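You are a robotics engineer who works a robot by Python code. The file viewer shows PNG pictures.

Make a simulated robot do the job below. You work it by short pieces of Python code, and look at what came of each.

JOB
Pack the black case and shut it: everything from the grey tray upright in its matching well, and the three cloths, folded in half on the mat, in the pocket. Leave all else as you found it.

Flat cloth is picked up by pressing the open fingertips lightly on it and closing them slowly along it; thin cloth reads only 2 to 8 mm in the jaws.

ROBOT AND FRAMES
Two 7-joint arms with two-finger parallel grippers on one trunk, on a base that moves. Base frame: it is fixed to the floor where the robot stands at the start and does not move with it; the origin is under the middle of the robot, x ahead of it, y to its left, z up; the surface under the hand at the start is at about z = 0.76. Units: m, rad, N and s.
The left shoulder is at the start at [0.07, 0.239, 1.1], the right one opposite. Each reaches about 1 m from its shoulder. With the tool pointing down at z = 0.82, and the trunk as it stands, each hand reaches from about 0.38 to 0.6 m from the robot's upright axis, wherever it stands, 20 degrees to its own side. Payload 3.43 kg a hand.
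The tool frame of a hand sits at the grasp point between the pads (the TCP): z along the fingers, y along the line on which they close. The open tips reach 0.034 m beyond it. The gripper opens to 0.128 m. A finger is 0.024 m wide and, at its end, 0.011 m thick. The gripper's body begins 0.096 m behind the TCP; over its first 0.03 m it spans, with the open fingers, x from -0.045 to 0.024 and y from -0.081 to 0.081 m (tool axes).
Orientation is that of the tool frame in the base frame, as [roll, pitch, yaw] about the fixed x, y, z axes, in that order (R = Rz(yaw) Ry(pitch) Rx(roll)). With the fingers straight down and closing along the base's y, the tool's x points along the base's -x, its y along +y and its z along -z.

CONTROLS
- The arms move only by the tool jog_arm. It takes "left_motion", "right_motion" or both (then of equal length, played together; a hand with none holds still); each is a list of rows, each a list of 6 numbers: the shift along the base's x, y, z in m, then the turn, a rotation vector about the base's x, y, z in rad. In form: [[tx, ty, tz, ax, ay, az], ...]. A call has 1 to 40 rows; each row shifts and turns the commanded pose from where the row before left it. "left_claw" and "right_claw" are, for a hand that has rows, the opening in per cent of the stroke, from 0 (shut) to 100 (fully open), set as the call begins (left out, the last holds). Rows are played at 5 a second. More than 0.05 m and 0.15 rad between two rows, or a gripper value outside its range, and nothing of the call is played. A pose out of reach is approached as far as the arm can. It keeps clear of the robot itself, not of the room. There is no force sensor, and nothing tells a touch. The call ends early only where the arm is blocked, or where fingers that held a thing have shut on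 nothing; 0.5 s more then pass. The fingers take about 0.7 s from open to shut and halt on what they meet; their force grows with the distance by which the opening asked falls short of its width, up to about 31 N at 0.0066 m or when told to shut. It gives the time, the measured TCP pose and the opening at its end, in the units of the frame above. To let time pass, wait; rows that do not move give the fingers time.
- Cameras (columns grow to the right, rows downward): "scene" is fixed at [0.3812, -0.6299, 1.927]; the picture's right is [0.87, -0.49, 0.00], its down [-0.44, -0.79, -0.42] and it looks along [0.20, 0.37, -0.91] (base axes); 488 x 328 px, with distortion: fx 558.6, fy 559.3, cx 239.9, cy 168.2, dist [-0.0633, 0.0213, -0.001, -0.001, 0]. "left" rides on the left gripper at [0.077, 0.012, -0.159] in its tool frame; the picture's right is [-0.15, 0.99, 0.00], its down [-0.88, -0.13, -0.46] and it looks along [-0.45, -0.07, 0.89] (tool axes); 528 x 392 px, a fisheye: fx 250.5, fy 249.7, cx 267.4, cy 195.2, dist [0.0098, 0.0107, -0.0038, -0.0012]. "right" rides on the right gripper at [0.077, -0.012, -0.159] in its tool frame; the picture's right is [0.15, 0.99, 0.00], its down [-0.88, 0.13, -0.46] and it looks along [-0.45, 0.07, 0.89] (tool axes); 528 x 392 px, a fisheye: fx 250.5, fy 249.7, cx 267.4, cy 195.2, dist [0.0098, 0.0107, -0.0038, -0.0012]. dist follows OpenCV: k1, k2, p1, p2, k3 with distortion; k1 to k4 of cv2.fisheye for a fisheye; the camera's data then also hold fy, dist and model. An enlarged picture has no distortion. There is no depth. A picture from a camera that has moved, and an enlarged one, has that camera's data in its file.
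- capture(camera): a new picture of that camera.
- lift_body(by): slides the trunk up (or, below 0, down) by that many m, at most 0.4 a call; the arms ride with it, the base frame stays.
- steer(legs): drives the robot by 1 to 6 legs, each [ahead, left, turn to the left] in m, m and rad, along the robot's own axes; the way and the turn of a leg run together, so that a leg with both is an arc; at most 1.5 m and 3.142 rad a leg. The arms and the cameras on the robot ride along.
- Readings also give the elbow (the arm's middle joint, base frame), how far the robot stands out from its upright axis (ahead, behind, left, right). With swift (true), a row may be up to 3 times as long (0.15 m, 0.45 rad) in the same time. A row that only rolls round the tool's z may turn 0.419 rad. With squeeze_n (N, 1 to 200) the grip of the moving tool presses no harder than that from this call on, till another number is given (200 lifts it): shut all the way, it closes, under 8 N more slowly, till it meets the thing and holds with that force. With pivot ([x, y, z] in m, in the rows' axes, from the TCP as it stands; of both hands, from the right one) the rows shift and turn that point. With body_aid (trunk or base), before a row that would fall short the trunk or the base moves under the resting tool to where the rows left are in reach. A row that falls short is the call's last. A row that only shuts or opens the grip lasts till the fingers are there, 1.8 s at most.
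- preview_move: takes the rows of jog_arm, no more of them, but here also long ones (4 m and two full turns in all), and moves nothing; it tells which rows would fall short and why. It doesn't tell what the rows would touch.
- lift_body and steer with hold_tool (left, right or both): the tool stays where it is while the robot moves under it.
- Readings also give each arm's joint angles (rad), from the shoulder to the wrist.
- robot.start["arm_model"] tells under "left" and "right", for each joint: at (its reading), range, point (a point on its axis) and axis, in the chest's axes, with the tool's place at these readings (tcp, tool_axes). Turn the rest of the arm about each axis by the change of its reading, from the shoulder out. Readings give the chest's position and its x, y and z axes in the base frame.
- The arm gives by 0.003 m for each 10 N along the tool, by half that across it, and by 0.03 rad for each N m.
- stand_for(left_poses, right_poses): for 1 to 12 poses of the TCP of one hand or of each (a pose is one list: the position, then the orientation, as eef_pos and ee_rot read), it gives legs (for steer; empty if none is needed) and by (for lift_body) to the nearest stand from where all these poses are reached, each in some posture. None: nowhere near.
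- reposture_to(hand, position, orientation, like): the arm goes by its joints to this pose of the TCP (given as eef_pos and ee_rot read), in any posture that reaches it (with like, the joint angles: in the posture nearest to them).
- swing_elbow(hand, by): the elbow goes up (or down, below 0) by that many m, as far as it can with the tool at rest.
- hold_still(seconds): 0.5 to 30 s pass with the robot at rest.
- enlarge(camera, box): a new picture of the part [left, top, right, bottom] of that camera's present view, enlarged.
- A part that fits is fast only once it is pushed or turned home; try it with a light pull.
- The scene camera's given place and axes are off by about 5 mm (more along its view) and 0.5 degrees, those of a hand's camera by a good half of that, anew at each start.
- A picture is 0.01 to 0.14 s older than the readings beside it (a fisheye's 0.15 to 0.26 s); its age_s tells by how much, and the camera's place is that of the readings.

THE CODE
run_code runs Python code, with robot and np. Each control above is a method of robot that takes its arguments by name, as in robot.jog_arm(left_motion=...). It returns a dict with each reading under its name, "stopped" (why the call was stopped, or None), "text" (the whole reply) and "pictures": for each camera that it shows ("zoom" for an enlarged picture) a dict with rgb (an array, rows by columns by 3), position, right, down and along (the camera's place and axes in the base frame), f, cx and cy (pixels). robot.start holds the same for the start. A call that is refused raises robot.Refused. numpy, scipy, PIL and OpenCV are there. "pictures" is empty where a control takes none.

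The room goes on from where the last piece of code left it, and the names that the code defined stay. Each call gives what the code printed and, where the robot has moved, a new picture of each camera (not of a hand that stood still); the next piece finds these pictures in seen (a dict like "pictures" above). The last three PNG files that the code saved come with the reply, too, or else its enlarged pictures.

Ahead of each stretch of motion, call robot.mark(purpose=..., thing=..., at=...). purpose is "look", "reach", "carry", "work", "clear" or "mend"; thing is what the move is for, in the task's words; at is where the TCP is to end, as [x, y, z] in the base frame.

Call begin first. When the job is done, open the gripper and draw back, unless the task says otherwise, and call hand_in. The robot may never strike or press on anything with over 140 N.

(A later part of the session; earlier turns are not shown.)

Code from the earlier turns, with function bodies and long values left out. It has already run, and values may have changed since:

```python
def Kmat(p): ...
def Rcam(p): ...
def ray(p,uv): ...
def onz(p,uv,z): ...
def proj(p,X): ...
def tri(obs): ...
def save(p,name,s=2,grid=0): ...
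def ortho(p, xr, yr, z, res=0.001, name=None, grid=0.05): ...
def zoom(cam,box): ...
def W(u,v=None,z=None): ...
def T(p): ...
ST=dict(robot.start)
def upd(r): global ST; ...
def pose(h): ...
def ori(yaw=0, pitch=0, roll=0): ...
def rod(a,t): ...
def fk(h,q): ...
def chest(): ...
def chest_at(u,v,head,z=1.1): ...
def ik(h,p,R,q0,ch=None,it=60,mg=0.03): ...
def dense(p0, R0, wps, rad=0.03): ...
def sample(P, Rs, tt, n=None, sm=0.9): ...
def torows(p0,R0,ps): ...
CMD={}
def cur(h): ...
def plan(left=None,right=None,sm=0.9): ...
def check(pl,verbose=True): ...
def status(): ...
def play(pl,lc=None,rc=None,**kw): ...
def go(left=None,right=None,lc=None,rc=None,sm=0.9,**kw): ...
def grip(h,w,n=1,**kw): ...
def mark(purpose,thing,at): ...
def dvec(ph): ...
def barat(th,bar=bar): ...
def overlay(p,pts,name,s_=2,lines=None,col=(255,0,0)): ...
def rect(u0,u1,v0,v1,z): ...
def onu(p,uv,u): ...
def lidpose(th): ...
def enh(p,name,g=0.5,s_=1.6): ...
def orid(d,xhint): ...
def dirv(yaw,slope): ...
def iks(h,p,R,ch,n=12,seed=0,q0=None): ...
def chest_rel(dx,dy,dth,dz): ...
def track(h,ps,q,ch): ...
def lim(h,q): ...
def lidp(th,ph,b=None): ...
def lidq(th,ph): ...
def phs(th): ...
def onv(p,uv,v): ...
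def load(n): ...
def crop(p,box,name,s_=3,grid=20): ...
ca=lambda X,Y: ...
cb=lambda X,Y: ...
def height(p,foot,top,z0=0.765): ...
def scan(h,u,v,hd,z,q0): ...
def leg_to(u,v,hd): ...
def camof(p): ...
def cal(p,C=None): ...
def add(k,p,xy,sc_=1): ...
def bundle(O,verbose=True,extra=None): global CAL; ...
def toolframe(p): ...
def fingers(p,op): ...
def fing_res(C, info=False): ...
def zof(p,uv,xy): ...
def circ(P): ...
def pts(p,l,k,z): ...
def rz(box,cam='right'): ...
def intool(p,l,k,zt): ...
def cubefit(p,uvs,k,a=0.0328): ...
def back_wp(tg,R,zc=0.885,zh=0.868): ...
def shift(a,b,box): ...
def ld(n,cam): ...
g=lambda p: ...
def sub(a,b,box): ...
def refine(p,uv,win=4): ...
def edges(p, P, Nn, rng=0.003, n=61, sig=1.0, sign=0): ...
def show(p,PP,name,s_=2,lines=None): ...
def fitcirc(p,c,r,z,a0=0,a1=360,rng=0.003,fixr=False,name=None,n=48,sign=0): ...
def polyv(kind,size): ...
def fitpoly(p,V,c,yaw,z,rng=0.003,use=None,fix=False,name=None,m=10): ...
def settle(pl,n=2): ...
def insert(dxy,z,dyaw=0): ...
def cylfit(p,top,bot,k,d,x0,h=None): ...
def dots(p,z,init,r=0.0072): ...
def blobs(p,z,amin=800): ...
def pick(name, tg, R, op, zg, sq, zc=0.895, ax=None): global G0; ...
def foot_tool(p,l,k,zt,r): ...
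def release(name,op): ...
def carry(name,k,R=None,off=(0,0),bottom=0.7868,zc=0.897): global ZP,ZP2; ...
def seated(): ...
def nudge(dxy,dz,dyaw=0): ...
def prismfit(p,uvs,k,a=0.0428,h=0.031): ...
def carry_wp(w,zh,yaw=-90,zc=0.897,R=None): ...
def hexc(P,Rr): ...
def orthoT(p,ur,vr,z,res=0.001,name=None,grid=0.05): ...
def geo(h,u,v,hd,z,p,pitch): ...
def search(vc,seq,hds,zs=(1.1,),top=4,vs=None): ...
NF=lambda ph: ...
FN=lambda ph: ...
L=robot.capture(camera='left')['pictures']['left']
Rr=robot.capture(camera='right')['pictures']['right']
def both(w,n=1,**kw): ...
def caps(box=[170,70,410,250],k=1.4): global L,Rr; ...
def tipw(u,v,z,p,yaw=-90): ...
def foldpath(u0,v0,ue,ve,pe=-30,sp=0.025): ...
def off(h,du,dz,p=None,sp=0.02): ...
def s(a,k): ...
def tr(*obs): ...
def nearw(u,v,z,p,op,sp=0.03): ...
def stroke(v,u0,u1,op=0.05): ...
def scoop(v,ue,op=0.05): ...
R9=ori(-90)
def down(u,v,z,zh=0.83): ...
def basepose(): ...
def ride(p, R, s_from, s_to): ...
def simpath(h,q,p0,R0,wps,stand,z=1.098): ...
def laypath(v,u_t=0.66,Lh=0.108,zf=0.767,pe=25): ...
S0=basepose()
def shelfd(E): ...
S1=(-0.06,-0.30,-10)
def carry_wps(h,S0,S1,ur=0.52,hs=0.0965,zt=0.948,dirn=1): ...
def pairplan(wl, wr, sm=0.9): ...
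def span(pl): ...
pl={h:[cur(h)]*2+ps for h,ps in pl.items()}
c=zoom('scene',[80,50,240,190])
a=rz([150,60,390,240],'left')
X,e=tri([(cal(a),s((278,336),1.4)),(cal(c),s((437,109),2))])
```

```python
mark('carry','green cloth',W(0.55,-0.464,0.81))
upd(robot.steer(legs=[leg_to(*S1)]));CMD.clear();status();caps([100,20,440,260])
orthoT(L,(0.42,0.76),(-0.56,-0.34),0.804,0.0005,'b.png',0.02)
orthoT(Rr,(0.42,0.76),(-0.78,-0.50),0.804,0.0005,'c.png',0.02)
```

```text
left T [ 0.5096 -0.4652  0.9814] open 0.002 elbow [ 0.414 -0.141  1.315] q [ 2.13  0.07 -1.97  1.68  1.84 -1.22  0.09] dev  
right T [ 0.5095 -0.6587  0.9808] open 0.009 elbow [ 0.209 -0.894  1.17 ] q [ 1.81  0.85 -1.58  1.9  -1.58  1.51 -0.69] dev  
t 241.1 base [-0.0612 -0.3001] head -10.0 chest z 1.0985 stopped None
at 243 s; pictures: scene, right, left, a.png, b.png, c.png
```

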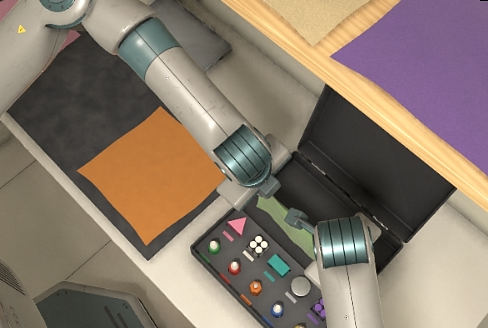

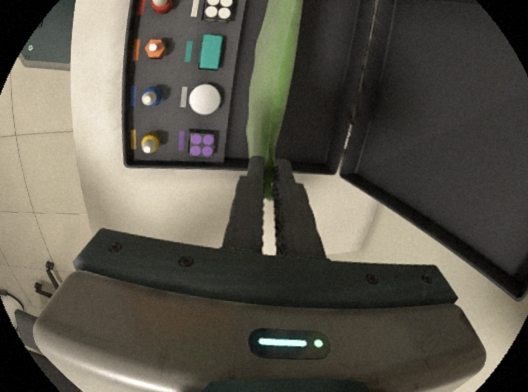

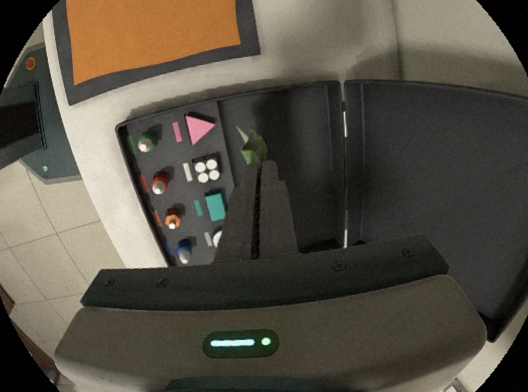

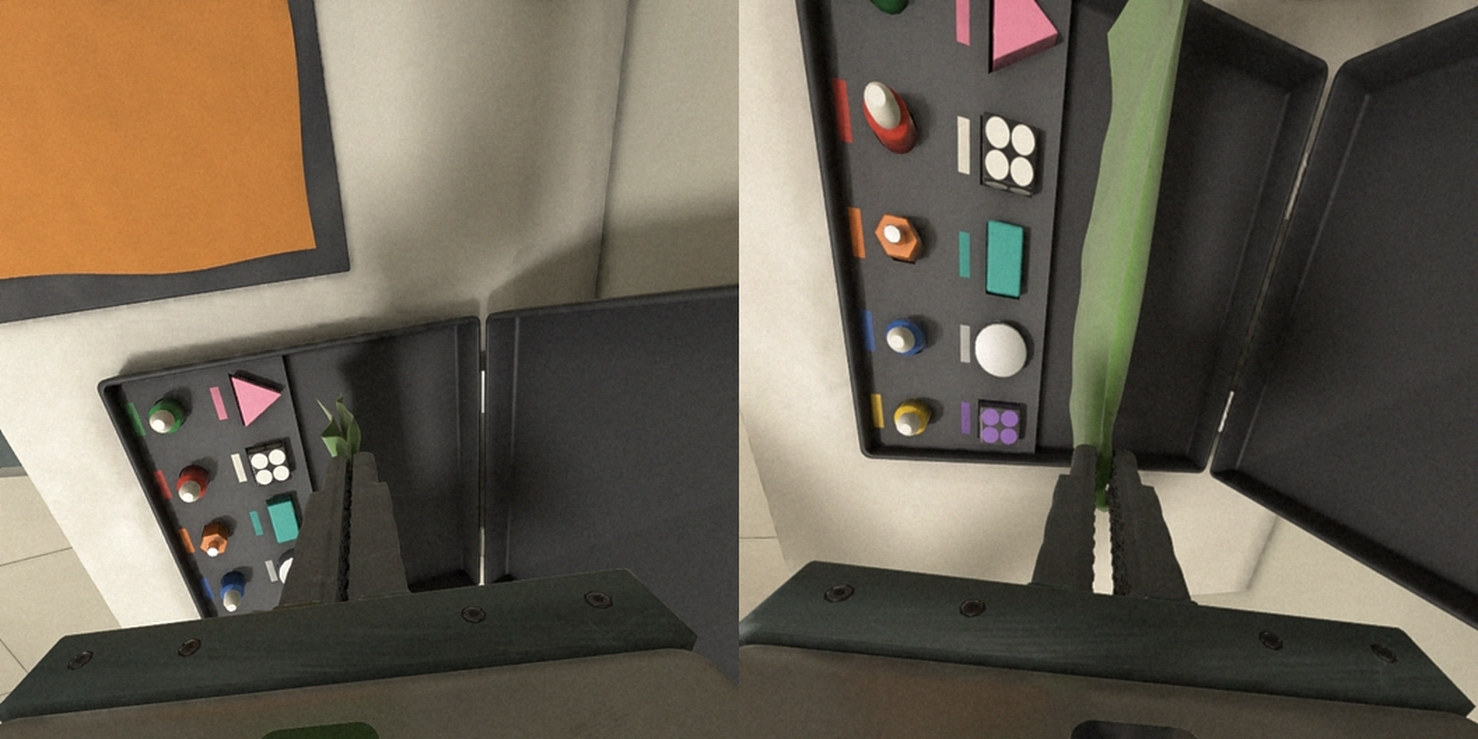

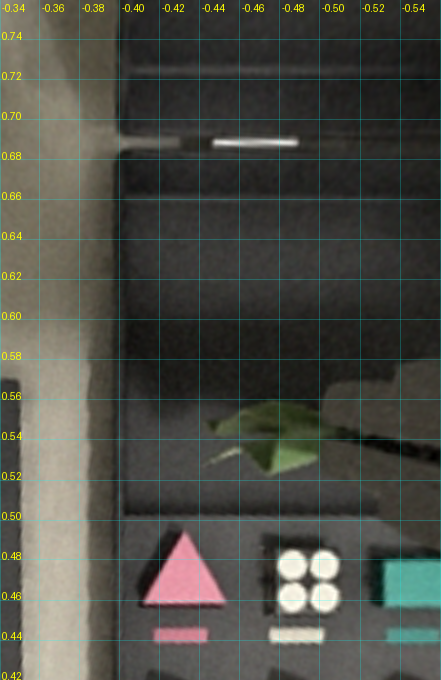

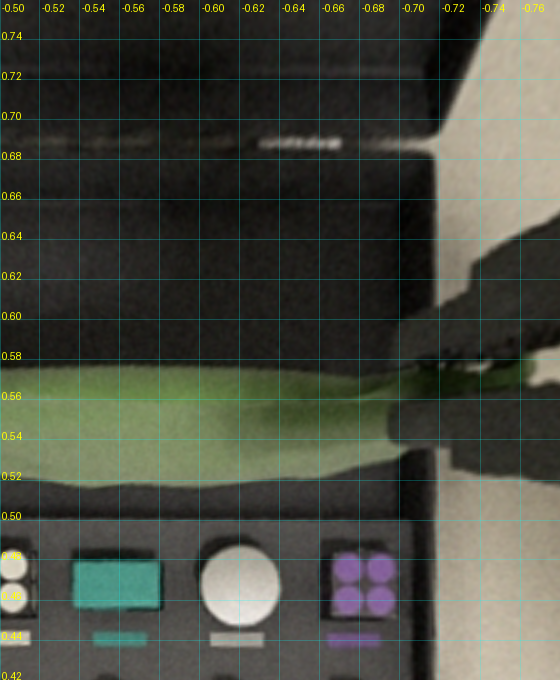

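```python
def laypath(v,u_t=0.662,Lh=0.125,zf=0.767,pe=25,ze=0.016):
    return [(*tipw(u_t-0.03,v,zf+Lh+0.045,20),0.035),(*tipw(u_t+0.004,v,zf+Lh+0.022,21),0.02),(*tipw(u_t+0.002,v,zf+Lh+0.003,21),0.012),(*tipw(u_t-0.024,v,zf+Lh-0.014,21),0.014),(*tipw(u_t-0.6*Lh,v,zf+0.53*Lh,23),0.02),(*tipw(u_t-Lh+0.006,v,zf+ze,pe),0.016)]
pl=pairplan(laypath(-0.4625),laypath(-0.6555))
check(pl)
def lidclear(pl):
    m=9
    for h,ps in pl.items():
        for p,R in ps:
            P=T(p+R.apply([[0,y,z] for y in(-0.1,0.1) for z in(-0.096,-0.13,-0.16)]))
            d=(0.688+(P[:,2]-0.805)*np.tan(np.radians(14))-P[:,0])*np.cos(np.radians(14));m=min(m,d.min())
    return m
print(lidclear(pl))
```

```text
left 19 rows; ikerr 0.0002 q [ 1.93 -0.05 -2.21  1.74  1.38 -1.03  0.45] elbow end [ 0.442 -0.191  1.229] max [ 0.444 -0.145  1.309] wrist max [ 0.568 -0.462  1.208]
right 19 rows; ikerr 0.0002 q [ 1.52  0.88 -1.7   1.98 -2.05  1.18 -0.54] elbow end [ 0.205 -0.904  1.079] max [ 0.282 -0.836  1.168] wrist max [ 0.568 -0.656  1.207]
every row is in reach
0.039557403309259095
at 243 s; pictures: scene
```

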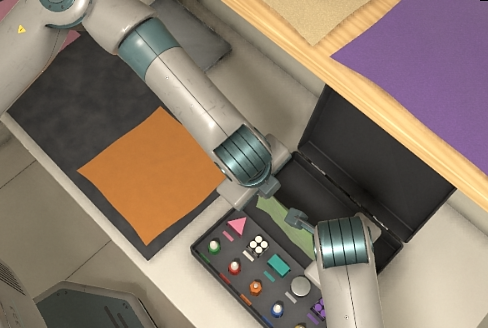

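```python
mark('carry','green cloth',pl['left'][-1][0])
play(settle(pl,1));status();caps([170,70,420,240])
orthoT(L,(0.48,0.72),(-0.56,-0.38),0.770,0.0004,'b.png',0.02)
orthoT(Rr,(0.48,0.72),(-0.74,-0.42),0.770,0.0004,'c.png',0.02)
```

```text
left T [ 0.5282 -0.4619  0.8135] open 0.002 elbow [ 0.443 -0.187  1.229] q [ 1.92 -0.04 -2.19  1.76  1.37 -1.05  0.47] dev [-0.4  0.6 -0.3] 0.003
right T [ 0.5291 -0.6544  0.8133] open 0.009 elbow [ 0.206 -0.903  1.079] q [ 1.52  0.88 -1.69  2.   -2.05  1.2  -0.52] dev [ 0.5  1.1 -0.5] 0.005
t 248.1 base [-0.0612 -0.3001] head -9.9 chest z 1.0986 stopped None
at 248 s; pictures: scene, right, left, a.png, b.png, c.png
```

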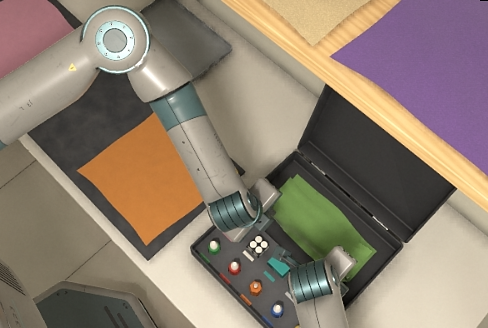

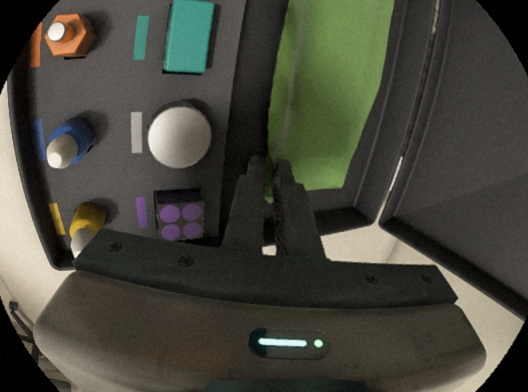

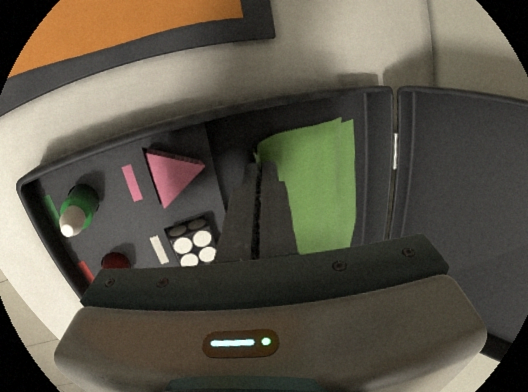

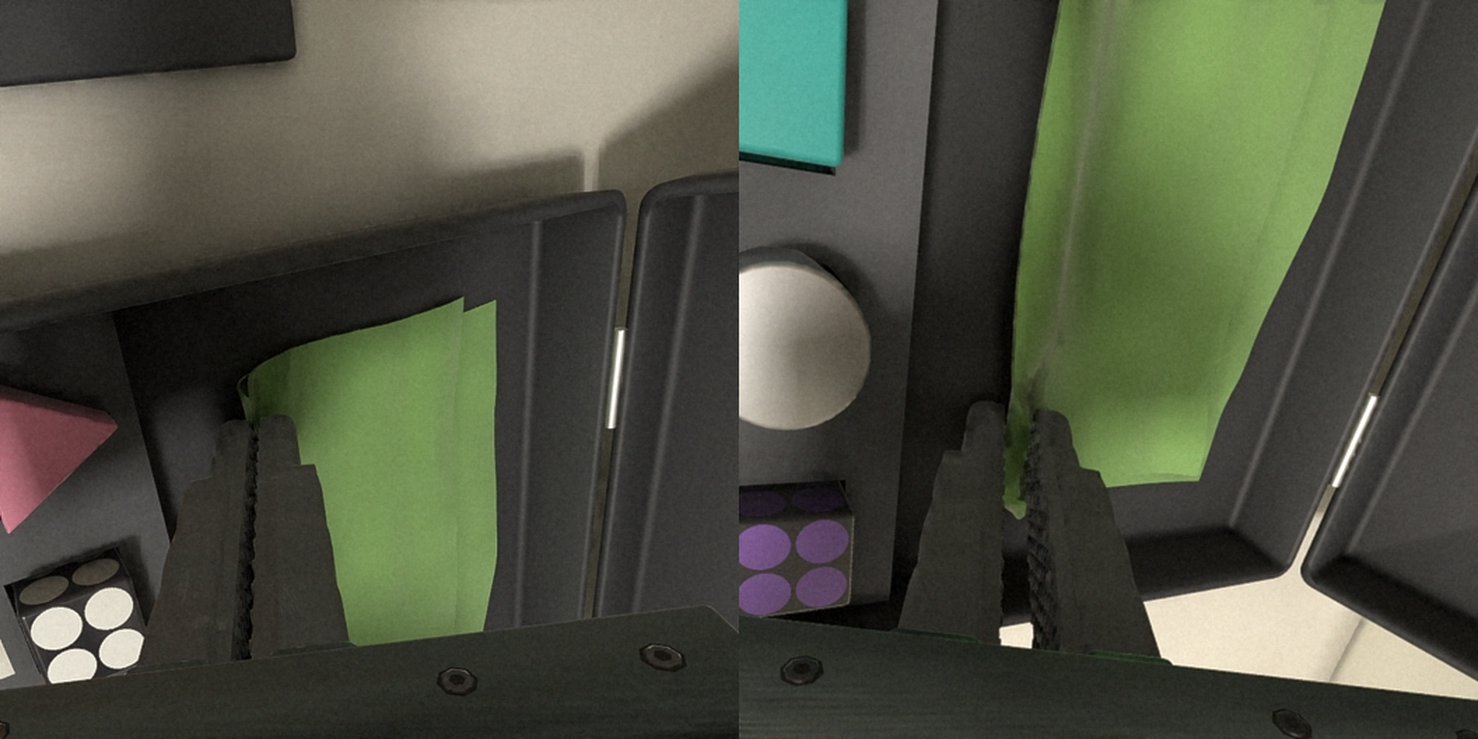

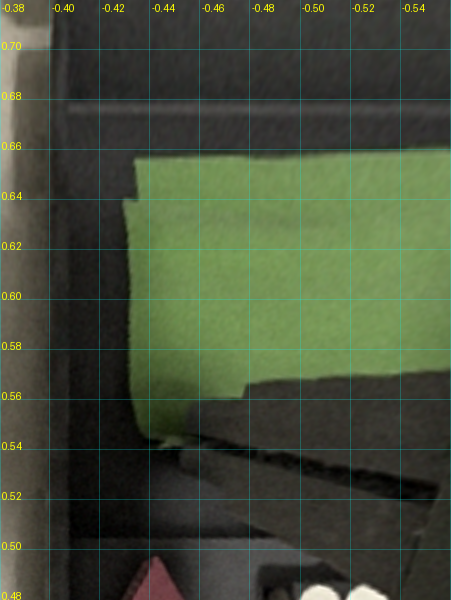

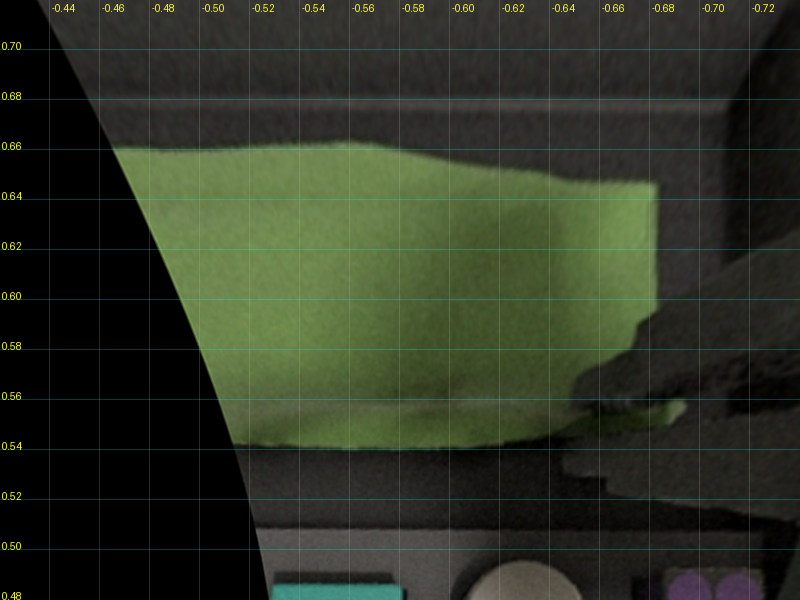

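```python
def seq(v,pe=-30):
    w=[(W(0.334,v,0.80),R9)]+foldpath(0.334,v,0.502,v,pe)+[nearw(0.48,v,0.774,15,0.05),nearw(0.52,v,0.792,13,0.05),(W(0.43,v,0.83),R9),(W(0.43,v,0.80),R9),(W(0.49,v,0.92),R9)]
    return w
Sc=basepose()
for S2,pe in [((0.05,-0.12,30),-25),((0.05,-0.10,30),-30),((0.07,-0.10,30),-30),((0.07,-0.08,35),-30),((0.05,-0.06,35),-30),((0.07,-0.05,25),-30),((0.03,-0.05,30),-30),((0.07,-0.05,40),-30)]:
    print(S2,pe)
    for h,v in(('left',0.453),('right',0.254)):
        p0,R0=cur(h);p1=W(0.334,v,0.89);pa,Ra=ride(p1,R9,S2,Sc)
        q,e1,m1,E1,W1,_=simpath(h,ST[h+'_joint angles'],p0,R0,[(p0+W(0.01,0,0.09),ori(-90,10)),(pa,Ra)],Sc)
        q0=q.copy()
        q,e2,m2,E2,W2,_=simpath(h,q,p1,R9,seq(v,pe),S2)
        print('  ',h,'pre',T(pa).round(3),'err %.4f %.4f mg %.2f %.2f shelf %.3f'%(e1,e2,m1,m2,min(shelfd(E1),shelfd(E2))),'elb max',E2.max(0).round(2),'min',E2.min(0).round(2),'q0',q0.round(2))
```

```text
(0.05, -0.12, 30) -25
   left pre [ 0.524 -0.043  0.89 ] err 0.0001 0.0001 mg 0.37 0.33 shelf 0.158 elb max [0.28 0.54 1.23] min [0.02 0.43 1.15] q0 [ 2.09  0.99 -2.19  1.98  1.76 -1.31 -1.21]
   right pre [ 0.397 -0.196  0.89 ] err 0.0002 0.0002 mg 0.28 0.27 shelf 0.246 elb max [ 0.6  -0.01  1.15] min [ 0.55 -0.08  1.05] q0 [ 1.68 -0.12 -1.6   1.7  -1.47  1.51  0.78]
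(0.05, -0.1, 30) -30
   left pre [ 0.512 -0.058  0.89 ] err 0.0001 0.0001 mg 0.37 0.32 shelf 0.157 elb max [0.3  0.56 1.24] min [0.03 0.43 1.14] q0 [ 2.09  0.97 -2.19  2.03  1.76 -1.29 -1.15]
   right pre [ 0.384 -0.211  0.89 ] err 0.0002 0.0002 mg 0.31 0.31 shelf 0.245 elb max [0.61 0.   1.16] min [ 0.56 -0.08  1.04] q0 [ 1.68 -0.09 -1.6   1.78 -1.47  1.51  0.81]
(0.07, -0.1, 30) -30
   left pre [ 0.496 -0.045  0.89 ] err 0.0001 0.0001 mg 0.36 0.31 shelf 0.156 elb max [0.3  0.56 1.24] min [0.03 0.45 1.15] q0 [ 2.12  1.02 -2.21  2.07  1.74 -1.3  -1.15]
   right pre [ 0.368 -0.198  0.89 ] err 0.0002 0.0002 mg 0.28 0.28 shelf 0.244 elb max [0.63 0.01 1.16] min [ 0.57 -0.08  1.04] q0 [ 1.68 -0.12 -1.6   1.79 -1.47  1.5   0.86]
(0.07, -0.08, 35) -30
   left pre [ 0.502 -0.109  0.89 ] err 0.0001 0.0001 mg 0.38 0.32 shelf 0.158 elb max [0.3  0.57 1.24] min [0.03 0.45 1.14] q0 [ 2.06  0.87 -2.15  2.05  1.76 -1.26 -1.12]
   right pre [ 0.362 -0.25   0.89 ] err 0.0002 0.0002 mg 0.40 0.40 shelf 0.243 elb max [0.66 0.04 1.16] min [ 0.59 -0.08  1.04] q0 [ 1.68  0.   -1.6   1.93 -1.47  1.5   0.96]
(0.05, -0.06, 35) -30
   left pre [ 0.502 -0.137  0.89 ] err 0.0001 0.0001 mg 0.37 0.30 shelf 0.158 elb max [0.3  0.59 1.24] min [0.04 0.45 1.14] q0 [ 2.04  0.81 -2.13  2.04  1.77 -1.25 -1.07]
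   right pre [ 0.362 -0.278  0.89 ] err 0.0002 0.0000 mg 0.47 0.45 shelf 0.243 elb max [0.65 0.03 1.16] min [ 0.59 -0.08  1.04] q0 [ 1.68  0.07 -1.61  1.98 -1.48  1.5   0.95]
(0.07, -0.05, 25) -30
   left pre [ 0.443 -0.039  0.89 ] err 0.0001 0.0001 mg 0.27 0.25 shelf 0.154 elb max [0.32 0.62 1.25] min [0.05 0.51 1.17] q0 [ 2.18  1.09 -2.26  2.24  1.71 -1.31 -0.97]
   right pre [ 0.329 -0.202  0.89 ] err 0.0001 0.0002 mg 0.28 0.27 shelf 0.241 elb max [0.63 0.02 1.16] min [ 0.57 -0.08  1.04] q0 [ 1.69 -0.12 -1.59  1.9  -1.47  1.49  0.89]
(0.03, -0.05, 30) -30
   left pre [ 0.495 -0.109  0.89 ] err 0.0001 0.0001 mg 0.38 0.32 shelf 0.157 elb max [0.3  0.6  1.24] min [0.05 0.46 1.14] q0 [ 2.07  0.87 -2.16  2.08  1.76 -1.26 -1.01]
   right pre [ 0.367 -0.262  0.89 ] err 0.0002 0.0000 mg 0.43 0.43 shelf 0.242 elb max [0.61 0.01 1.16] min [ 0.57 -0.08  1.05] q0 [ 1.68  0.03 -1.6   1.93 -1.47  1.5   0.85]
(0.07, -0.05, 40) -30
   left pre [ 0.494 -0.178  0.89 ] err 0.0001 0.0001 mg 0.38 0.30 shelf 0.159 elb max [0.3  0.59 1.24] min [0.04 0.45 1.14] q0 [ 2.01  0.72 -2.09  2.05  1.78 -1.24 -1.07]
   right pre [ 0.341 -0.306  0.89 ] err 0.0001 0.0000 mg 0.41 0.42 shelf 0.243 elb max [0.68 0.07 1.16] min [ 0.62 -0.08  1.05] q0 [ 1.69  0.13 -1.61  2.09 -1.48  1.49  1.08]
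at 248 s; pictures: none, as the robot has not moved
```

```python
S2=(0.05,-0.105,31)
def leavewps(h,v,u,S_next):
    p0,R0=cur(h);pa,Ra=ride(W(u,v,0.895),R9,S_next,basepose())
    return [(p0+W(0.004,0,0.012),R0,0.008),(p0+W(0.012,0,0.085),ori(-90,12),0.035),(pa,Ra)]
pl=pairplan(leavewps('left',0.453,0.334,S2),leavewps('right',0.254,0.332,S2))
pl={h:[cur(h)]+ps for h,ps in pl.items()}
print(span(pl));r=check(pl)
if 'every row is in reach' in r['text']:
    mark('clear','green cloth',pl['left'][-1][0])
    play(pl,lc=0.028,rc=0.028,squeeze_n=200);status()
    c=zoom('scene',[185,130,425,328]);save(c,'c.png',2)
```

```text
[0.193  0.193  0.193  0.193  0.1928 0.1911 0.188  0.1854 0.1838 0.1831 0.1834 0.1846 0.1868 0.1899 0.1938 0.1975 0.199 ]
left 17 rows; ikerr 0.0002 q [ 2.1   0.96 -2.19  2.01  1.77 -1.29 -1.17] elbow end [0.346 0.213 1.218] max [0.448 0.213 1.26 ] wrist max [ 0.519 -0.065  1.132]
right 17 rows; ikerr 0.0002 q [ 1.68 -0.08 -1.59  1.78 -1.47  1.53  0.83] elbow end [ 0.395 -0.552  1.143] max [ 0.395 -0.552  1.146] wrist max [ 0.484 -0.214  1.132]
every row is in reach
left T [ 0.5185 -0.0635  0.8947] open 0.028 elbow [0.343 0.219 1.205] q [ 2.05  0.98 -2.11  2.03  1.75 -1.34 -1.15] dev [-0.4  1.  -0.3] 0.008
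right T [ 0.3873 -0.2124  0.8949] open 0.0279 elbow [ 0.393 -0.551  1.145] q [ 1.68 -0.09 -1.58  1.79 -1.47  1.53  0.84] dev [ 0.2  1.2 -0.1] 0.005
t 253.2 base [-0.0612 -0.3001] head -9.9 chest z 1.0986 stopped None
at 253 s; pictures: scene, right, left, c.png
```

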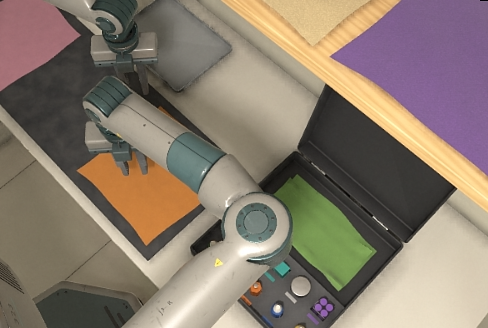

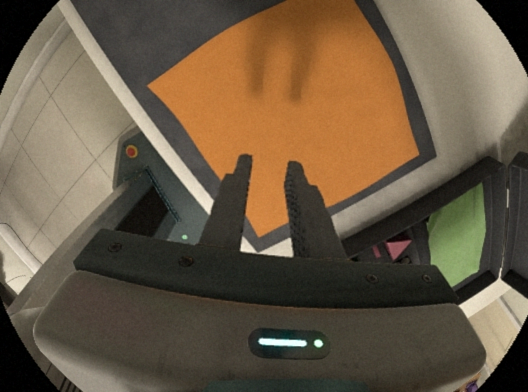

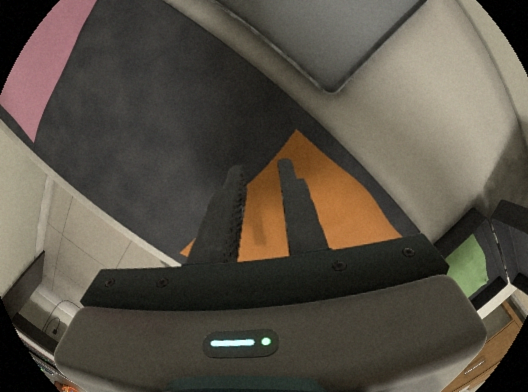

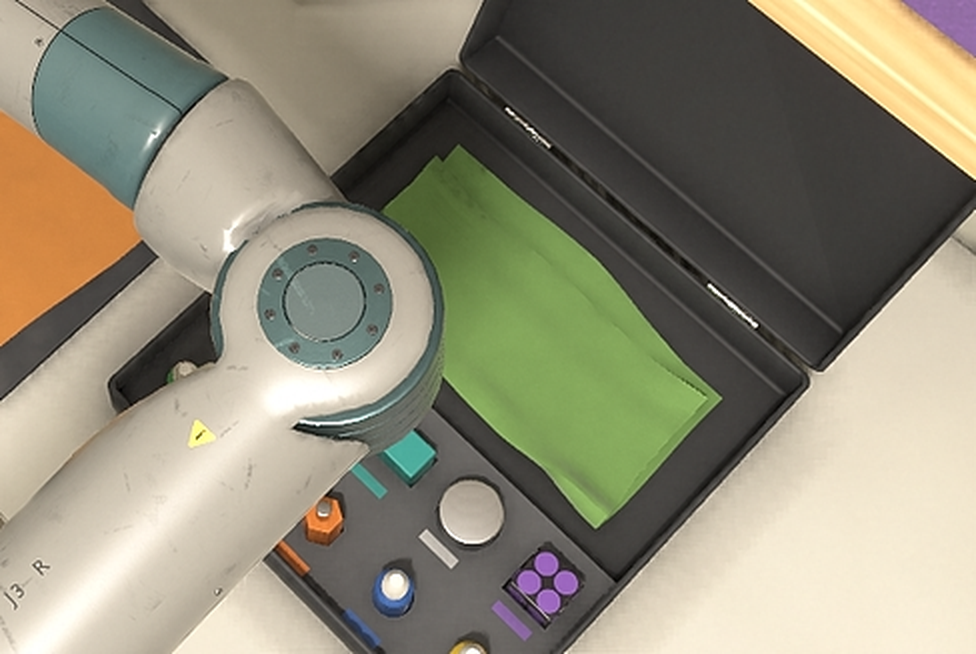

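```python
e,_=ride(np.array(ST['left_elbow']),R9,basepose(),S2);print(T(e))
if T(e)[1]<0.575:
    mark('reach','pink cloth',W(0.334,0.453,0.80))
    upd(robot.steer(legs=[leg_to(*S2)]));CMD.clear();status();caps([100,20,440,260])
    orthoT(L,(0.27,0.59),(0.36,0.54),0.768,0.0004,'b.png',0.02)
    orthoT(Rr,(0.27,0.59),(0.18,0.46),0.768,0.0004,'c.png',0.02)
```

```text
[0.0151 0.5517 1.205 ]
left T [0.3348 0.4534 0.8941] open 0.028 elbow [0.018 0.552 1.205] q [ 2.05  0.98 -2.11  2.03  1.75 -1.34 -1.15] dev  
right T [0.3328 0.255  0.8942] open 0.0279 elbow [0.558 0.002 1.145] q [ 1.68 -0.09 -1.58  1.79 -1.47  1.53  0.84] dev  
t 255.9 base [ 0.052  -0.1019] head 31.0 chest z 1.0986 stopped None
at 256 s; pictures: scene, right, left, a.png, b.png, c.png
```

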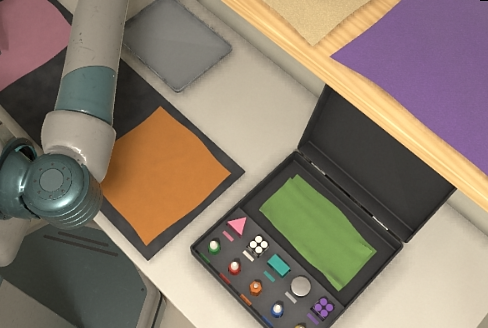

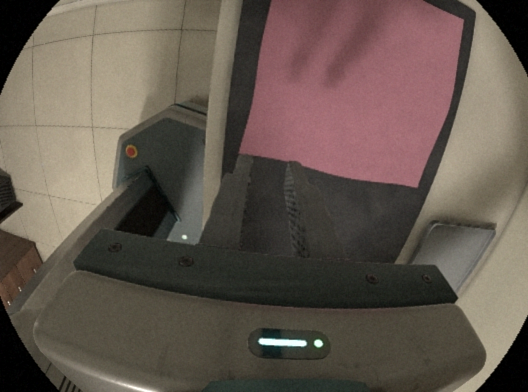

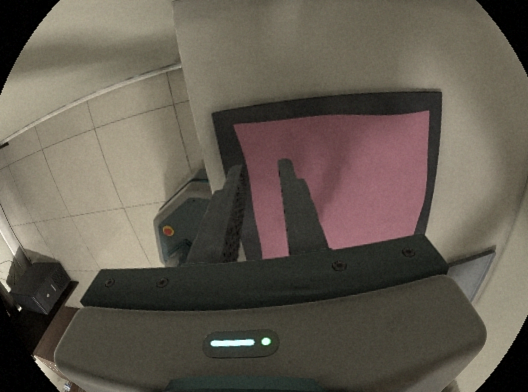

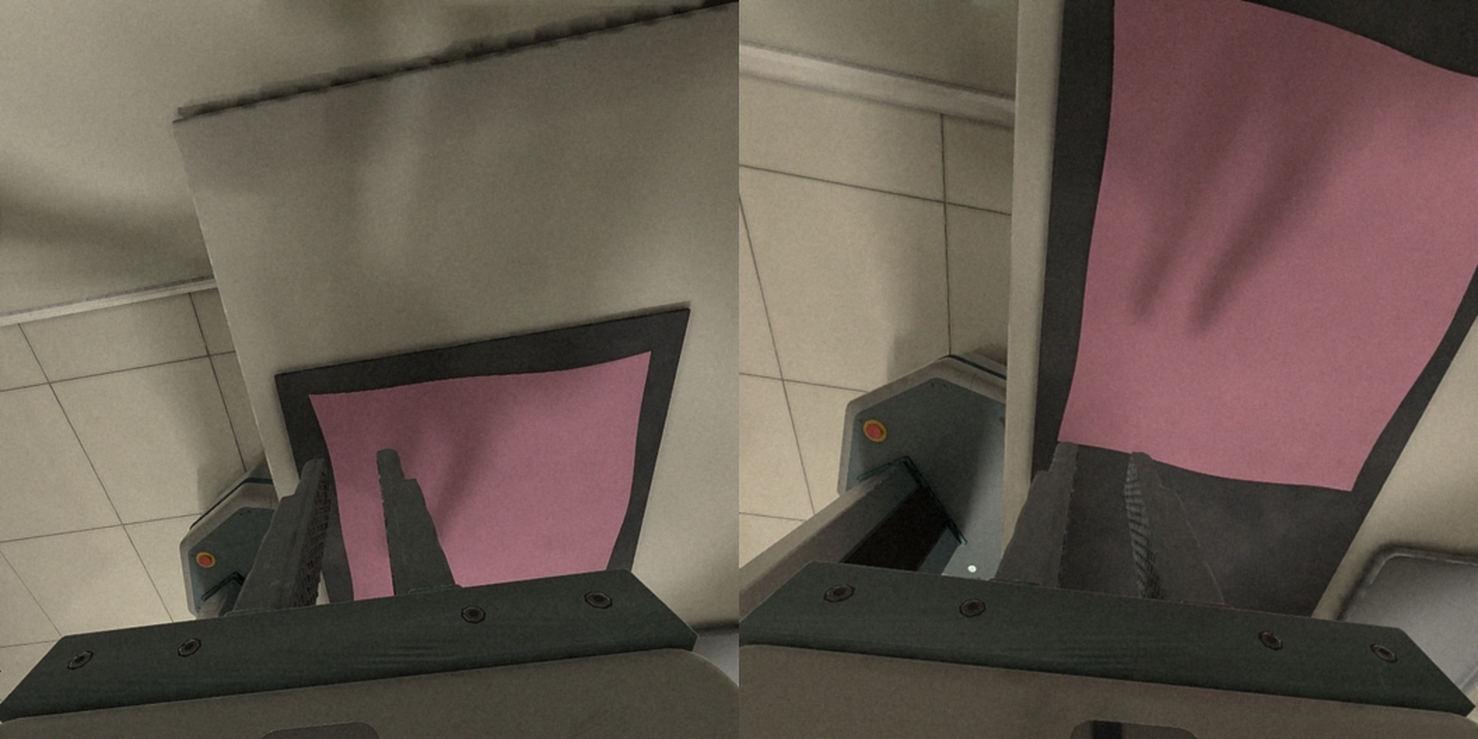

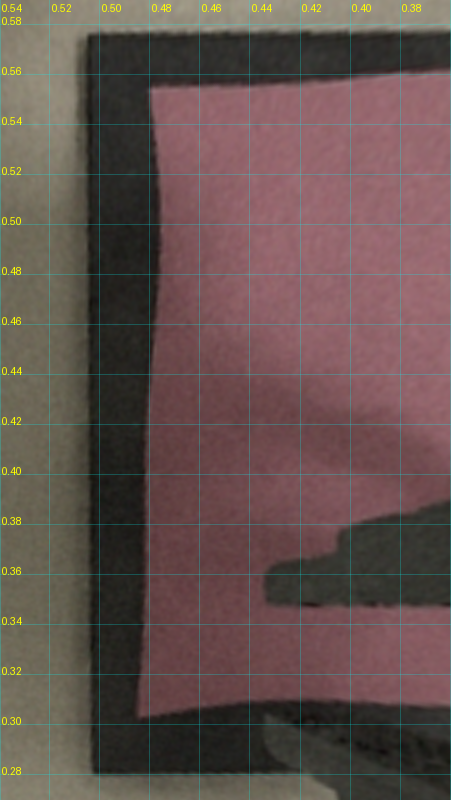

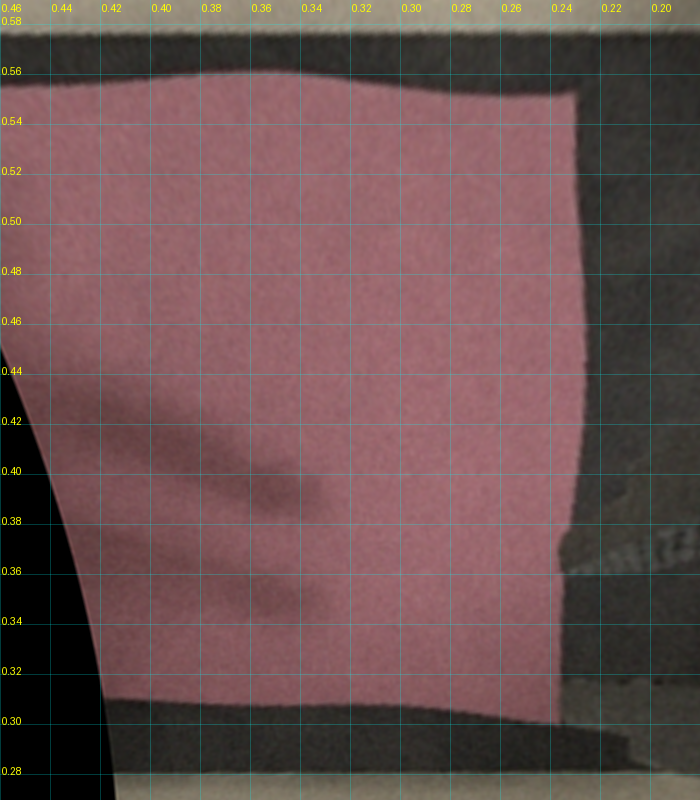

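```python
def press(u,v,z): return [(W(u,v,z+0.02),R9,0.035),(W(u,v,z+0.006),R9,0.015),(W(u,v,z),R9,0.005)]
pl=pairplan(press(0.3355,0.4575,0.8003),press(0.332,0.259,0.8003),sm=0.7)
mark('reach','pink cloth',pl['left'][-1][0])
play(pl,lc=0.044,rc=0.044);status()
dz=[T(pose(h)[0]-CMD[h][0])[2] for h in('left','right')]
if min(dz)>0.0008 and max(dz)<0.003:
    mark('work','pink cloth',pl['left'][-1][0])
    both(0,1,squeeze_n=7);status();caps()
    orthoT(L,(0.27,0.59),(0.36,0.54),0.768,0.0004,'b.png',0.02)
    orthoT(Rr,(0.27,0.59),(0.18,0.46),0.768,0.0004,'c.png',0.02)
```

```text
left T [0.3359 0.457  0.8019] open 0.044 elbow [0.037 0.56  1.165] q [ 1.89  0.96 -2.17  2.    1.6  -1.18 -1.12] dev [ 0.4 -0.5  1.6] 0.006
right T [0.3321 0.2586 0.802 ] open 0.0438 elbow [0.556 0.009 1.087] q [ 1.55 -0.1  -1.71  1.76 -1.62  1.44  0.84] dev [ 0.1 -0.4  1.7] 0.004
t 257.3 base [ 0.0521 -0.1018] head 31.0 chest z 1.0993 stopped None
left T [0.336  0.4569 0.8019] open 0.0025 elbow [0.037 0.56  1.164] q [ 1.88  0.96 -2.17  2.    1.59 -1.19 -1.13] dev [ 0.5 -0.6  1.6] 0.003
right T [0.3327 0.2587 0.8019] open 0.0025 elbow [0.557 0.007 1.086] q [ 1.55 -0.1  -1.71  1.76 -1.62  1.43  0.84] dev [ 0.7 -0.3  1.6] 0.006
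t 260.4 base [ 0.0522 -0.1018] head 31.0 chest z 1.0992 stopped None
at 260 s; pictures: scene, right, left, a.png, b.png, c.png
```

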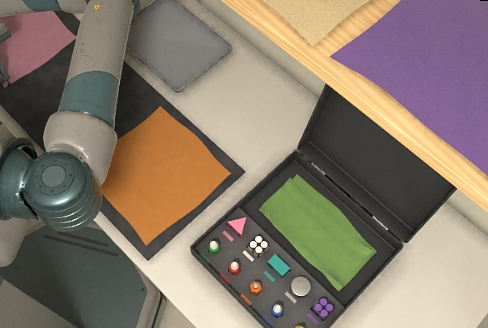

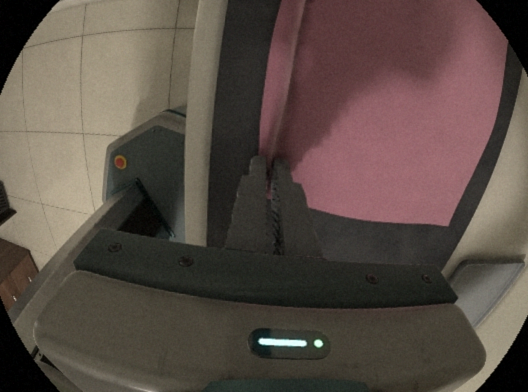

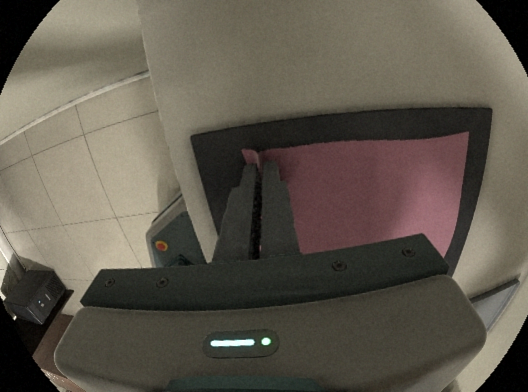

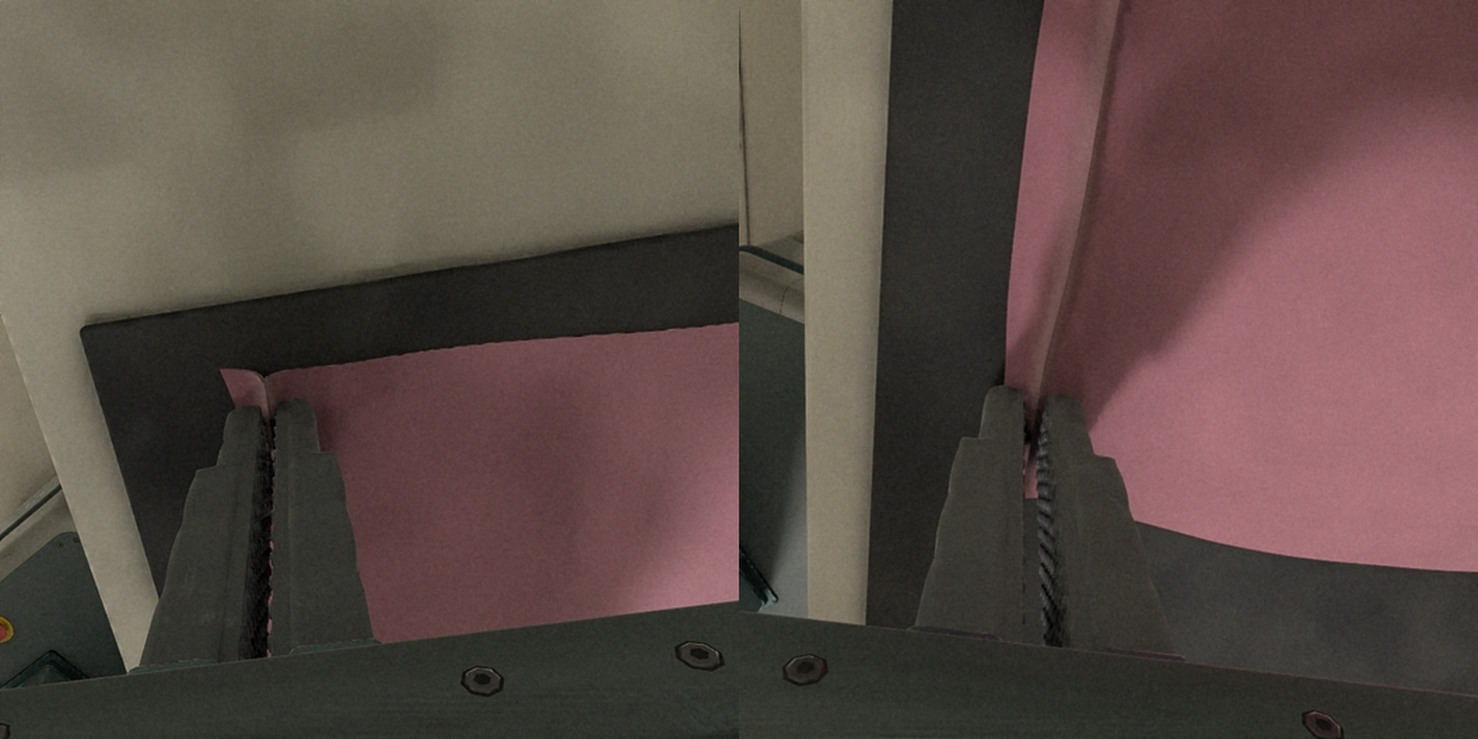

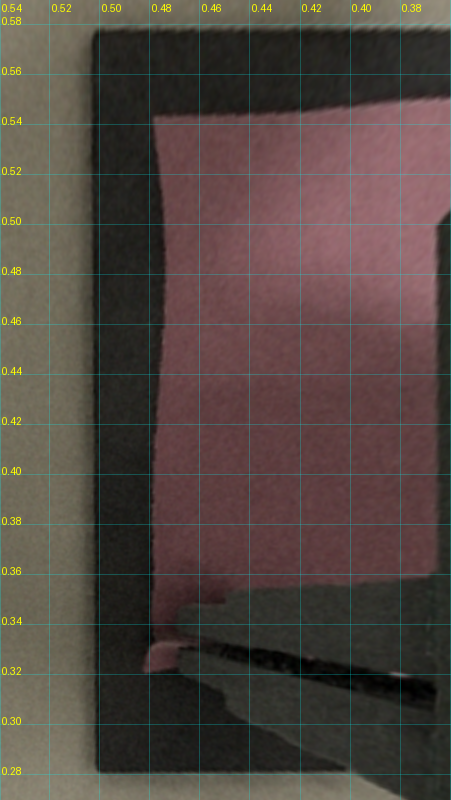

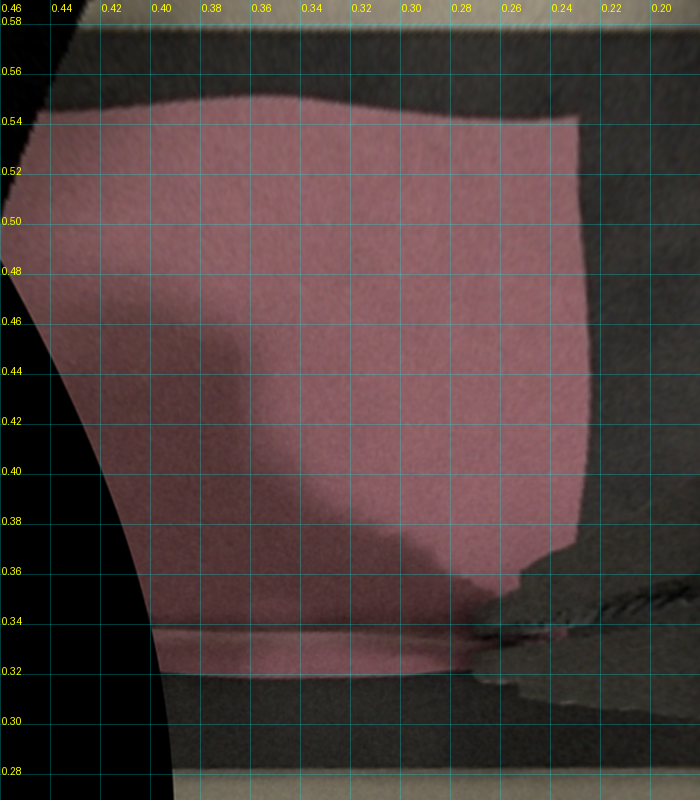

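```python
pl=pairplan(foldpath(0.3355,0.4575,0.5035,0.453,-30),foldpath(0.332,0.259,0.502,0.2535,-30))
r=check(pl)
if 'every row is in reach' in r['text']:
    mark('work','pink cloth',pl['left'][-1][0])
    play(pl,squeeze_n=10);status()
    if not ST['stopped'] and min(ST['left_opening'],ST['right_opening'])>0.001:
        pl=pairplan([nearw(0.477,0.450,0.797,-5,0.05)],[nearw(0.475,0.257,0.797,-5,0.05)],sm=0.5)
        pl={h:[cur(h)]*2+ps for h,ps in pl.items()}
        mark('clear','pink cloth',pl['left'][-1][0])
        play(settle(pl,1),lc=0.05,rc=0.05,squeeze_n=200);status();caps([150,70,390,240])
        orthoT(L,(0.38,0.59),(0.36,0.54),0.779,0.0004,'b.png',0.02)
        orthoT(Rr,(0.38,0.59),(0.18,0.46),0.779,0.0004,'c.png',0.02)
```

```text
left 12 rows; ikerr 0.0001 q [ 1.66  0.21 -2.14  0.82  2.01 -1.76 -1.6 ] elbow end [0.316 0.414 1.118] max [0.316 0.562 1.198] wrist max [0.638 0.457 1.097]
right 12 rows; ikerr 0.0001 q [ 1.4   0.16 -1.49  1.22 -1.22  1.55  0.01] elbow end [ 0.611 -0.084  1.032] max [0.614 0.009 1.106] wrist max [0.637 0.259 1.097]
every row is in reach
left T [0.5207 0.4535 0.8179] open 0.0027 elbow [0.313 0.417 1.123] q [ 1.67  0.24 -2.13  0.86  2.   -1.76 -1.58] dev [ 0.2  0.5 -0.5] 0.006
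right T [0.5191 0.254  0.8184] open 0.0027 elbow [ 0.614 -0.088  1.031] q [ 1.4   0.16 -1.48  1.24 -1.23  1.55  0.03] dev [ 0.1  0.5 -0. ] 0.004
t 264.0 base [ 0.0521 -0.1018] head 31.0 chest z 1.0992 stopped None
left T [0.5043 0.4513 0.8283] open 0.0503 elbow [0.206 0.5   1.176] q [ 1.81  0.55 -2.09  1.45  1.87 -1.3  -1.32] dev [-0.5  1.3 -0.4] 0.007
right T [0.5019 0.2575 0.8287] open 0.0501 elbow [ 0.611 -0.071  1.088] q [ 1.55  0.12 -1.62  1.53 -1.52  1.48  0.37] dev [-0.9  0.5  0. ] 0.004
t 266.9 base [ 0.0521 -0.1018] head 31.0 chest z 1.0993 stopped None
at 267 s; pictures: scene, right, left, a.png, b.png, c.png
```

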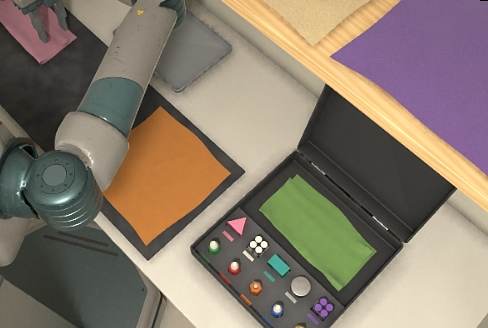

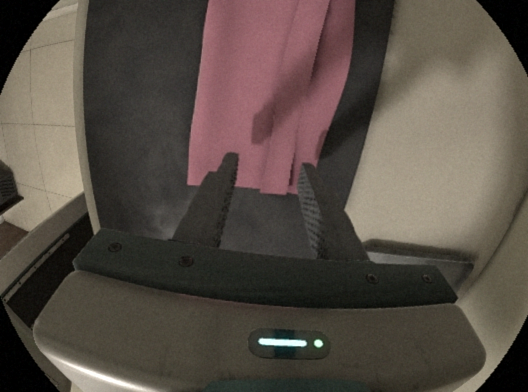

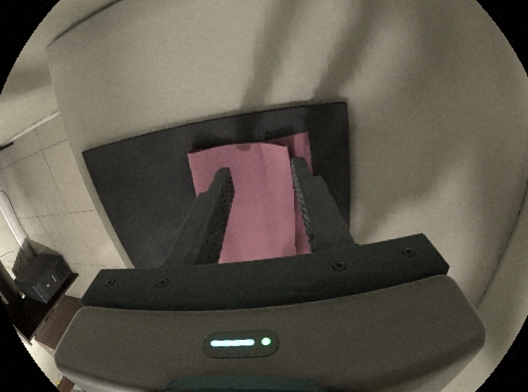

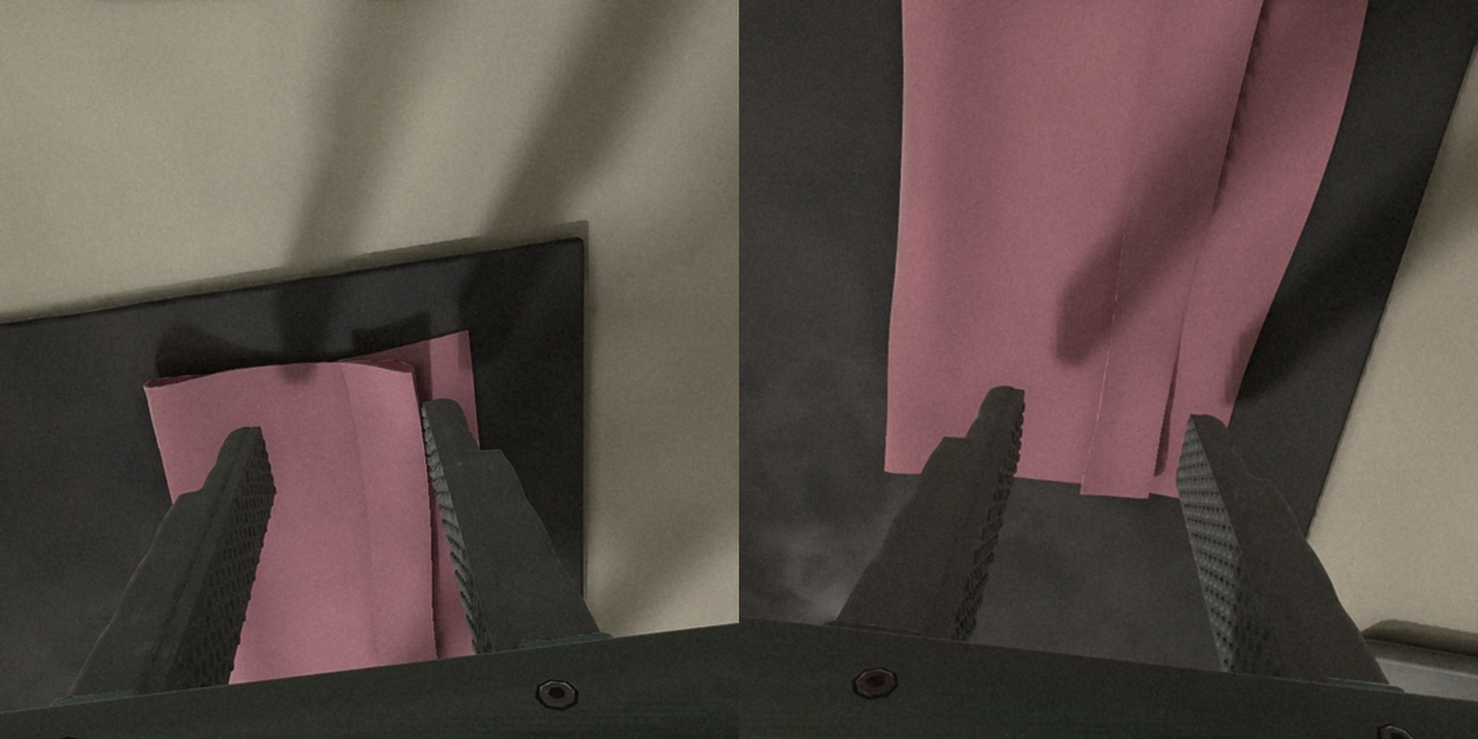

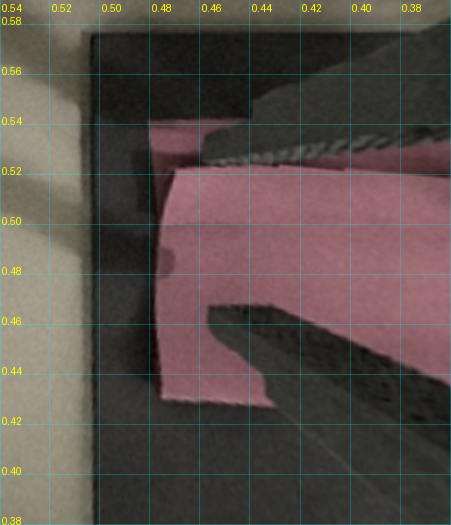

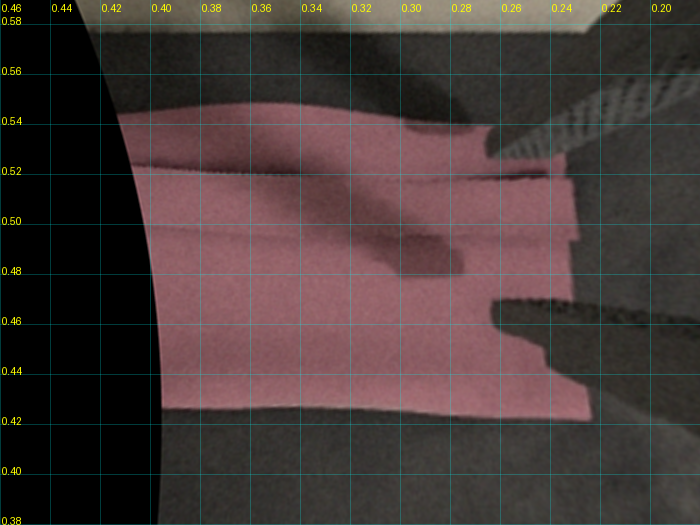

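```python
def scoop2(v,ue,op=0.05):
    return [nearw(ue-0.016,v,0.782,14,op,0.015),nearw(ue-0.011,v,0.7738,15,op,0.008),nearw(ue+0.005,v,0.7738,15,op,0.008),nearw(ue+0.012,v,0.784,15,op,0.007),nearw(ue+0.022,v,0.791,13,op,0.007)]
pl=pairplan(scoop2(0.449,0.499),scoop2(0.259,0.494),sm=0.5)
mark('work','pink cloth',pl['left'][-1][0])
play(settle(pl,2));status();caps([120,70,360,240])
orthoT(L,(0.38,0.59),(0.36,0.54),0.771,0.0004,'b.png',0.02)
orthoT(Rr,(0.38,0.59),(0.18,0.46),0.771,0.0004,'c.png',0.02)
```

```text
left T [0.537  0.4485 0.8301] open 0.0503 elbow [0.167 0.521 1.17 ] q [ 1.81  0.65 -2.06  1.61  1.67 -1.01 -1.2 ] dev [-0.7 -0.5  0.3] 0.006
right T [0.5323 0.2593 0.8296] open 0.0501 elbow [ 0.6   -0.054  1.118] q [ 1.63  0.07 -1.74  1.6  -1.73  1.51  0.51] dev [-0.4  0.3 -0.2] 0.006
t 269.8 base [ 0.0521 -0.1018] head 31.0 chest z 1.0987 stopped None
at 270 s; pictures: scene, right, left, a.png, b.png, c.png
```

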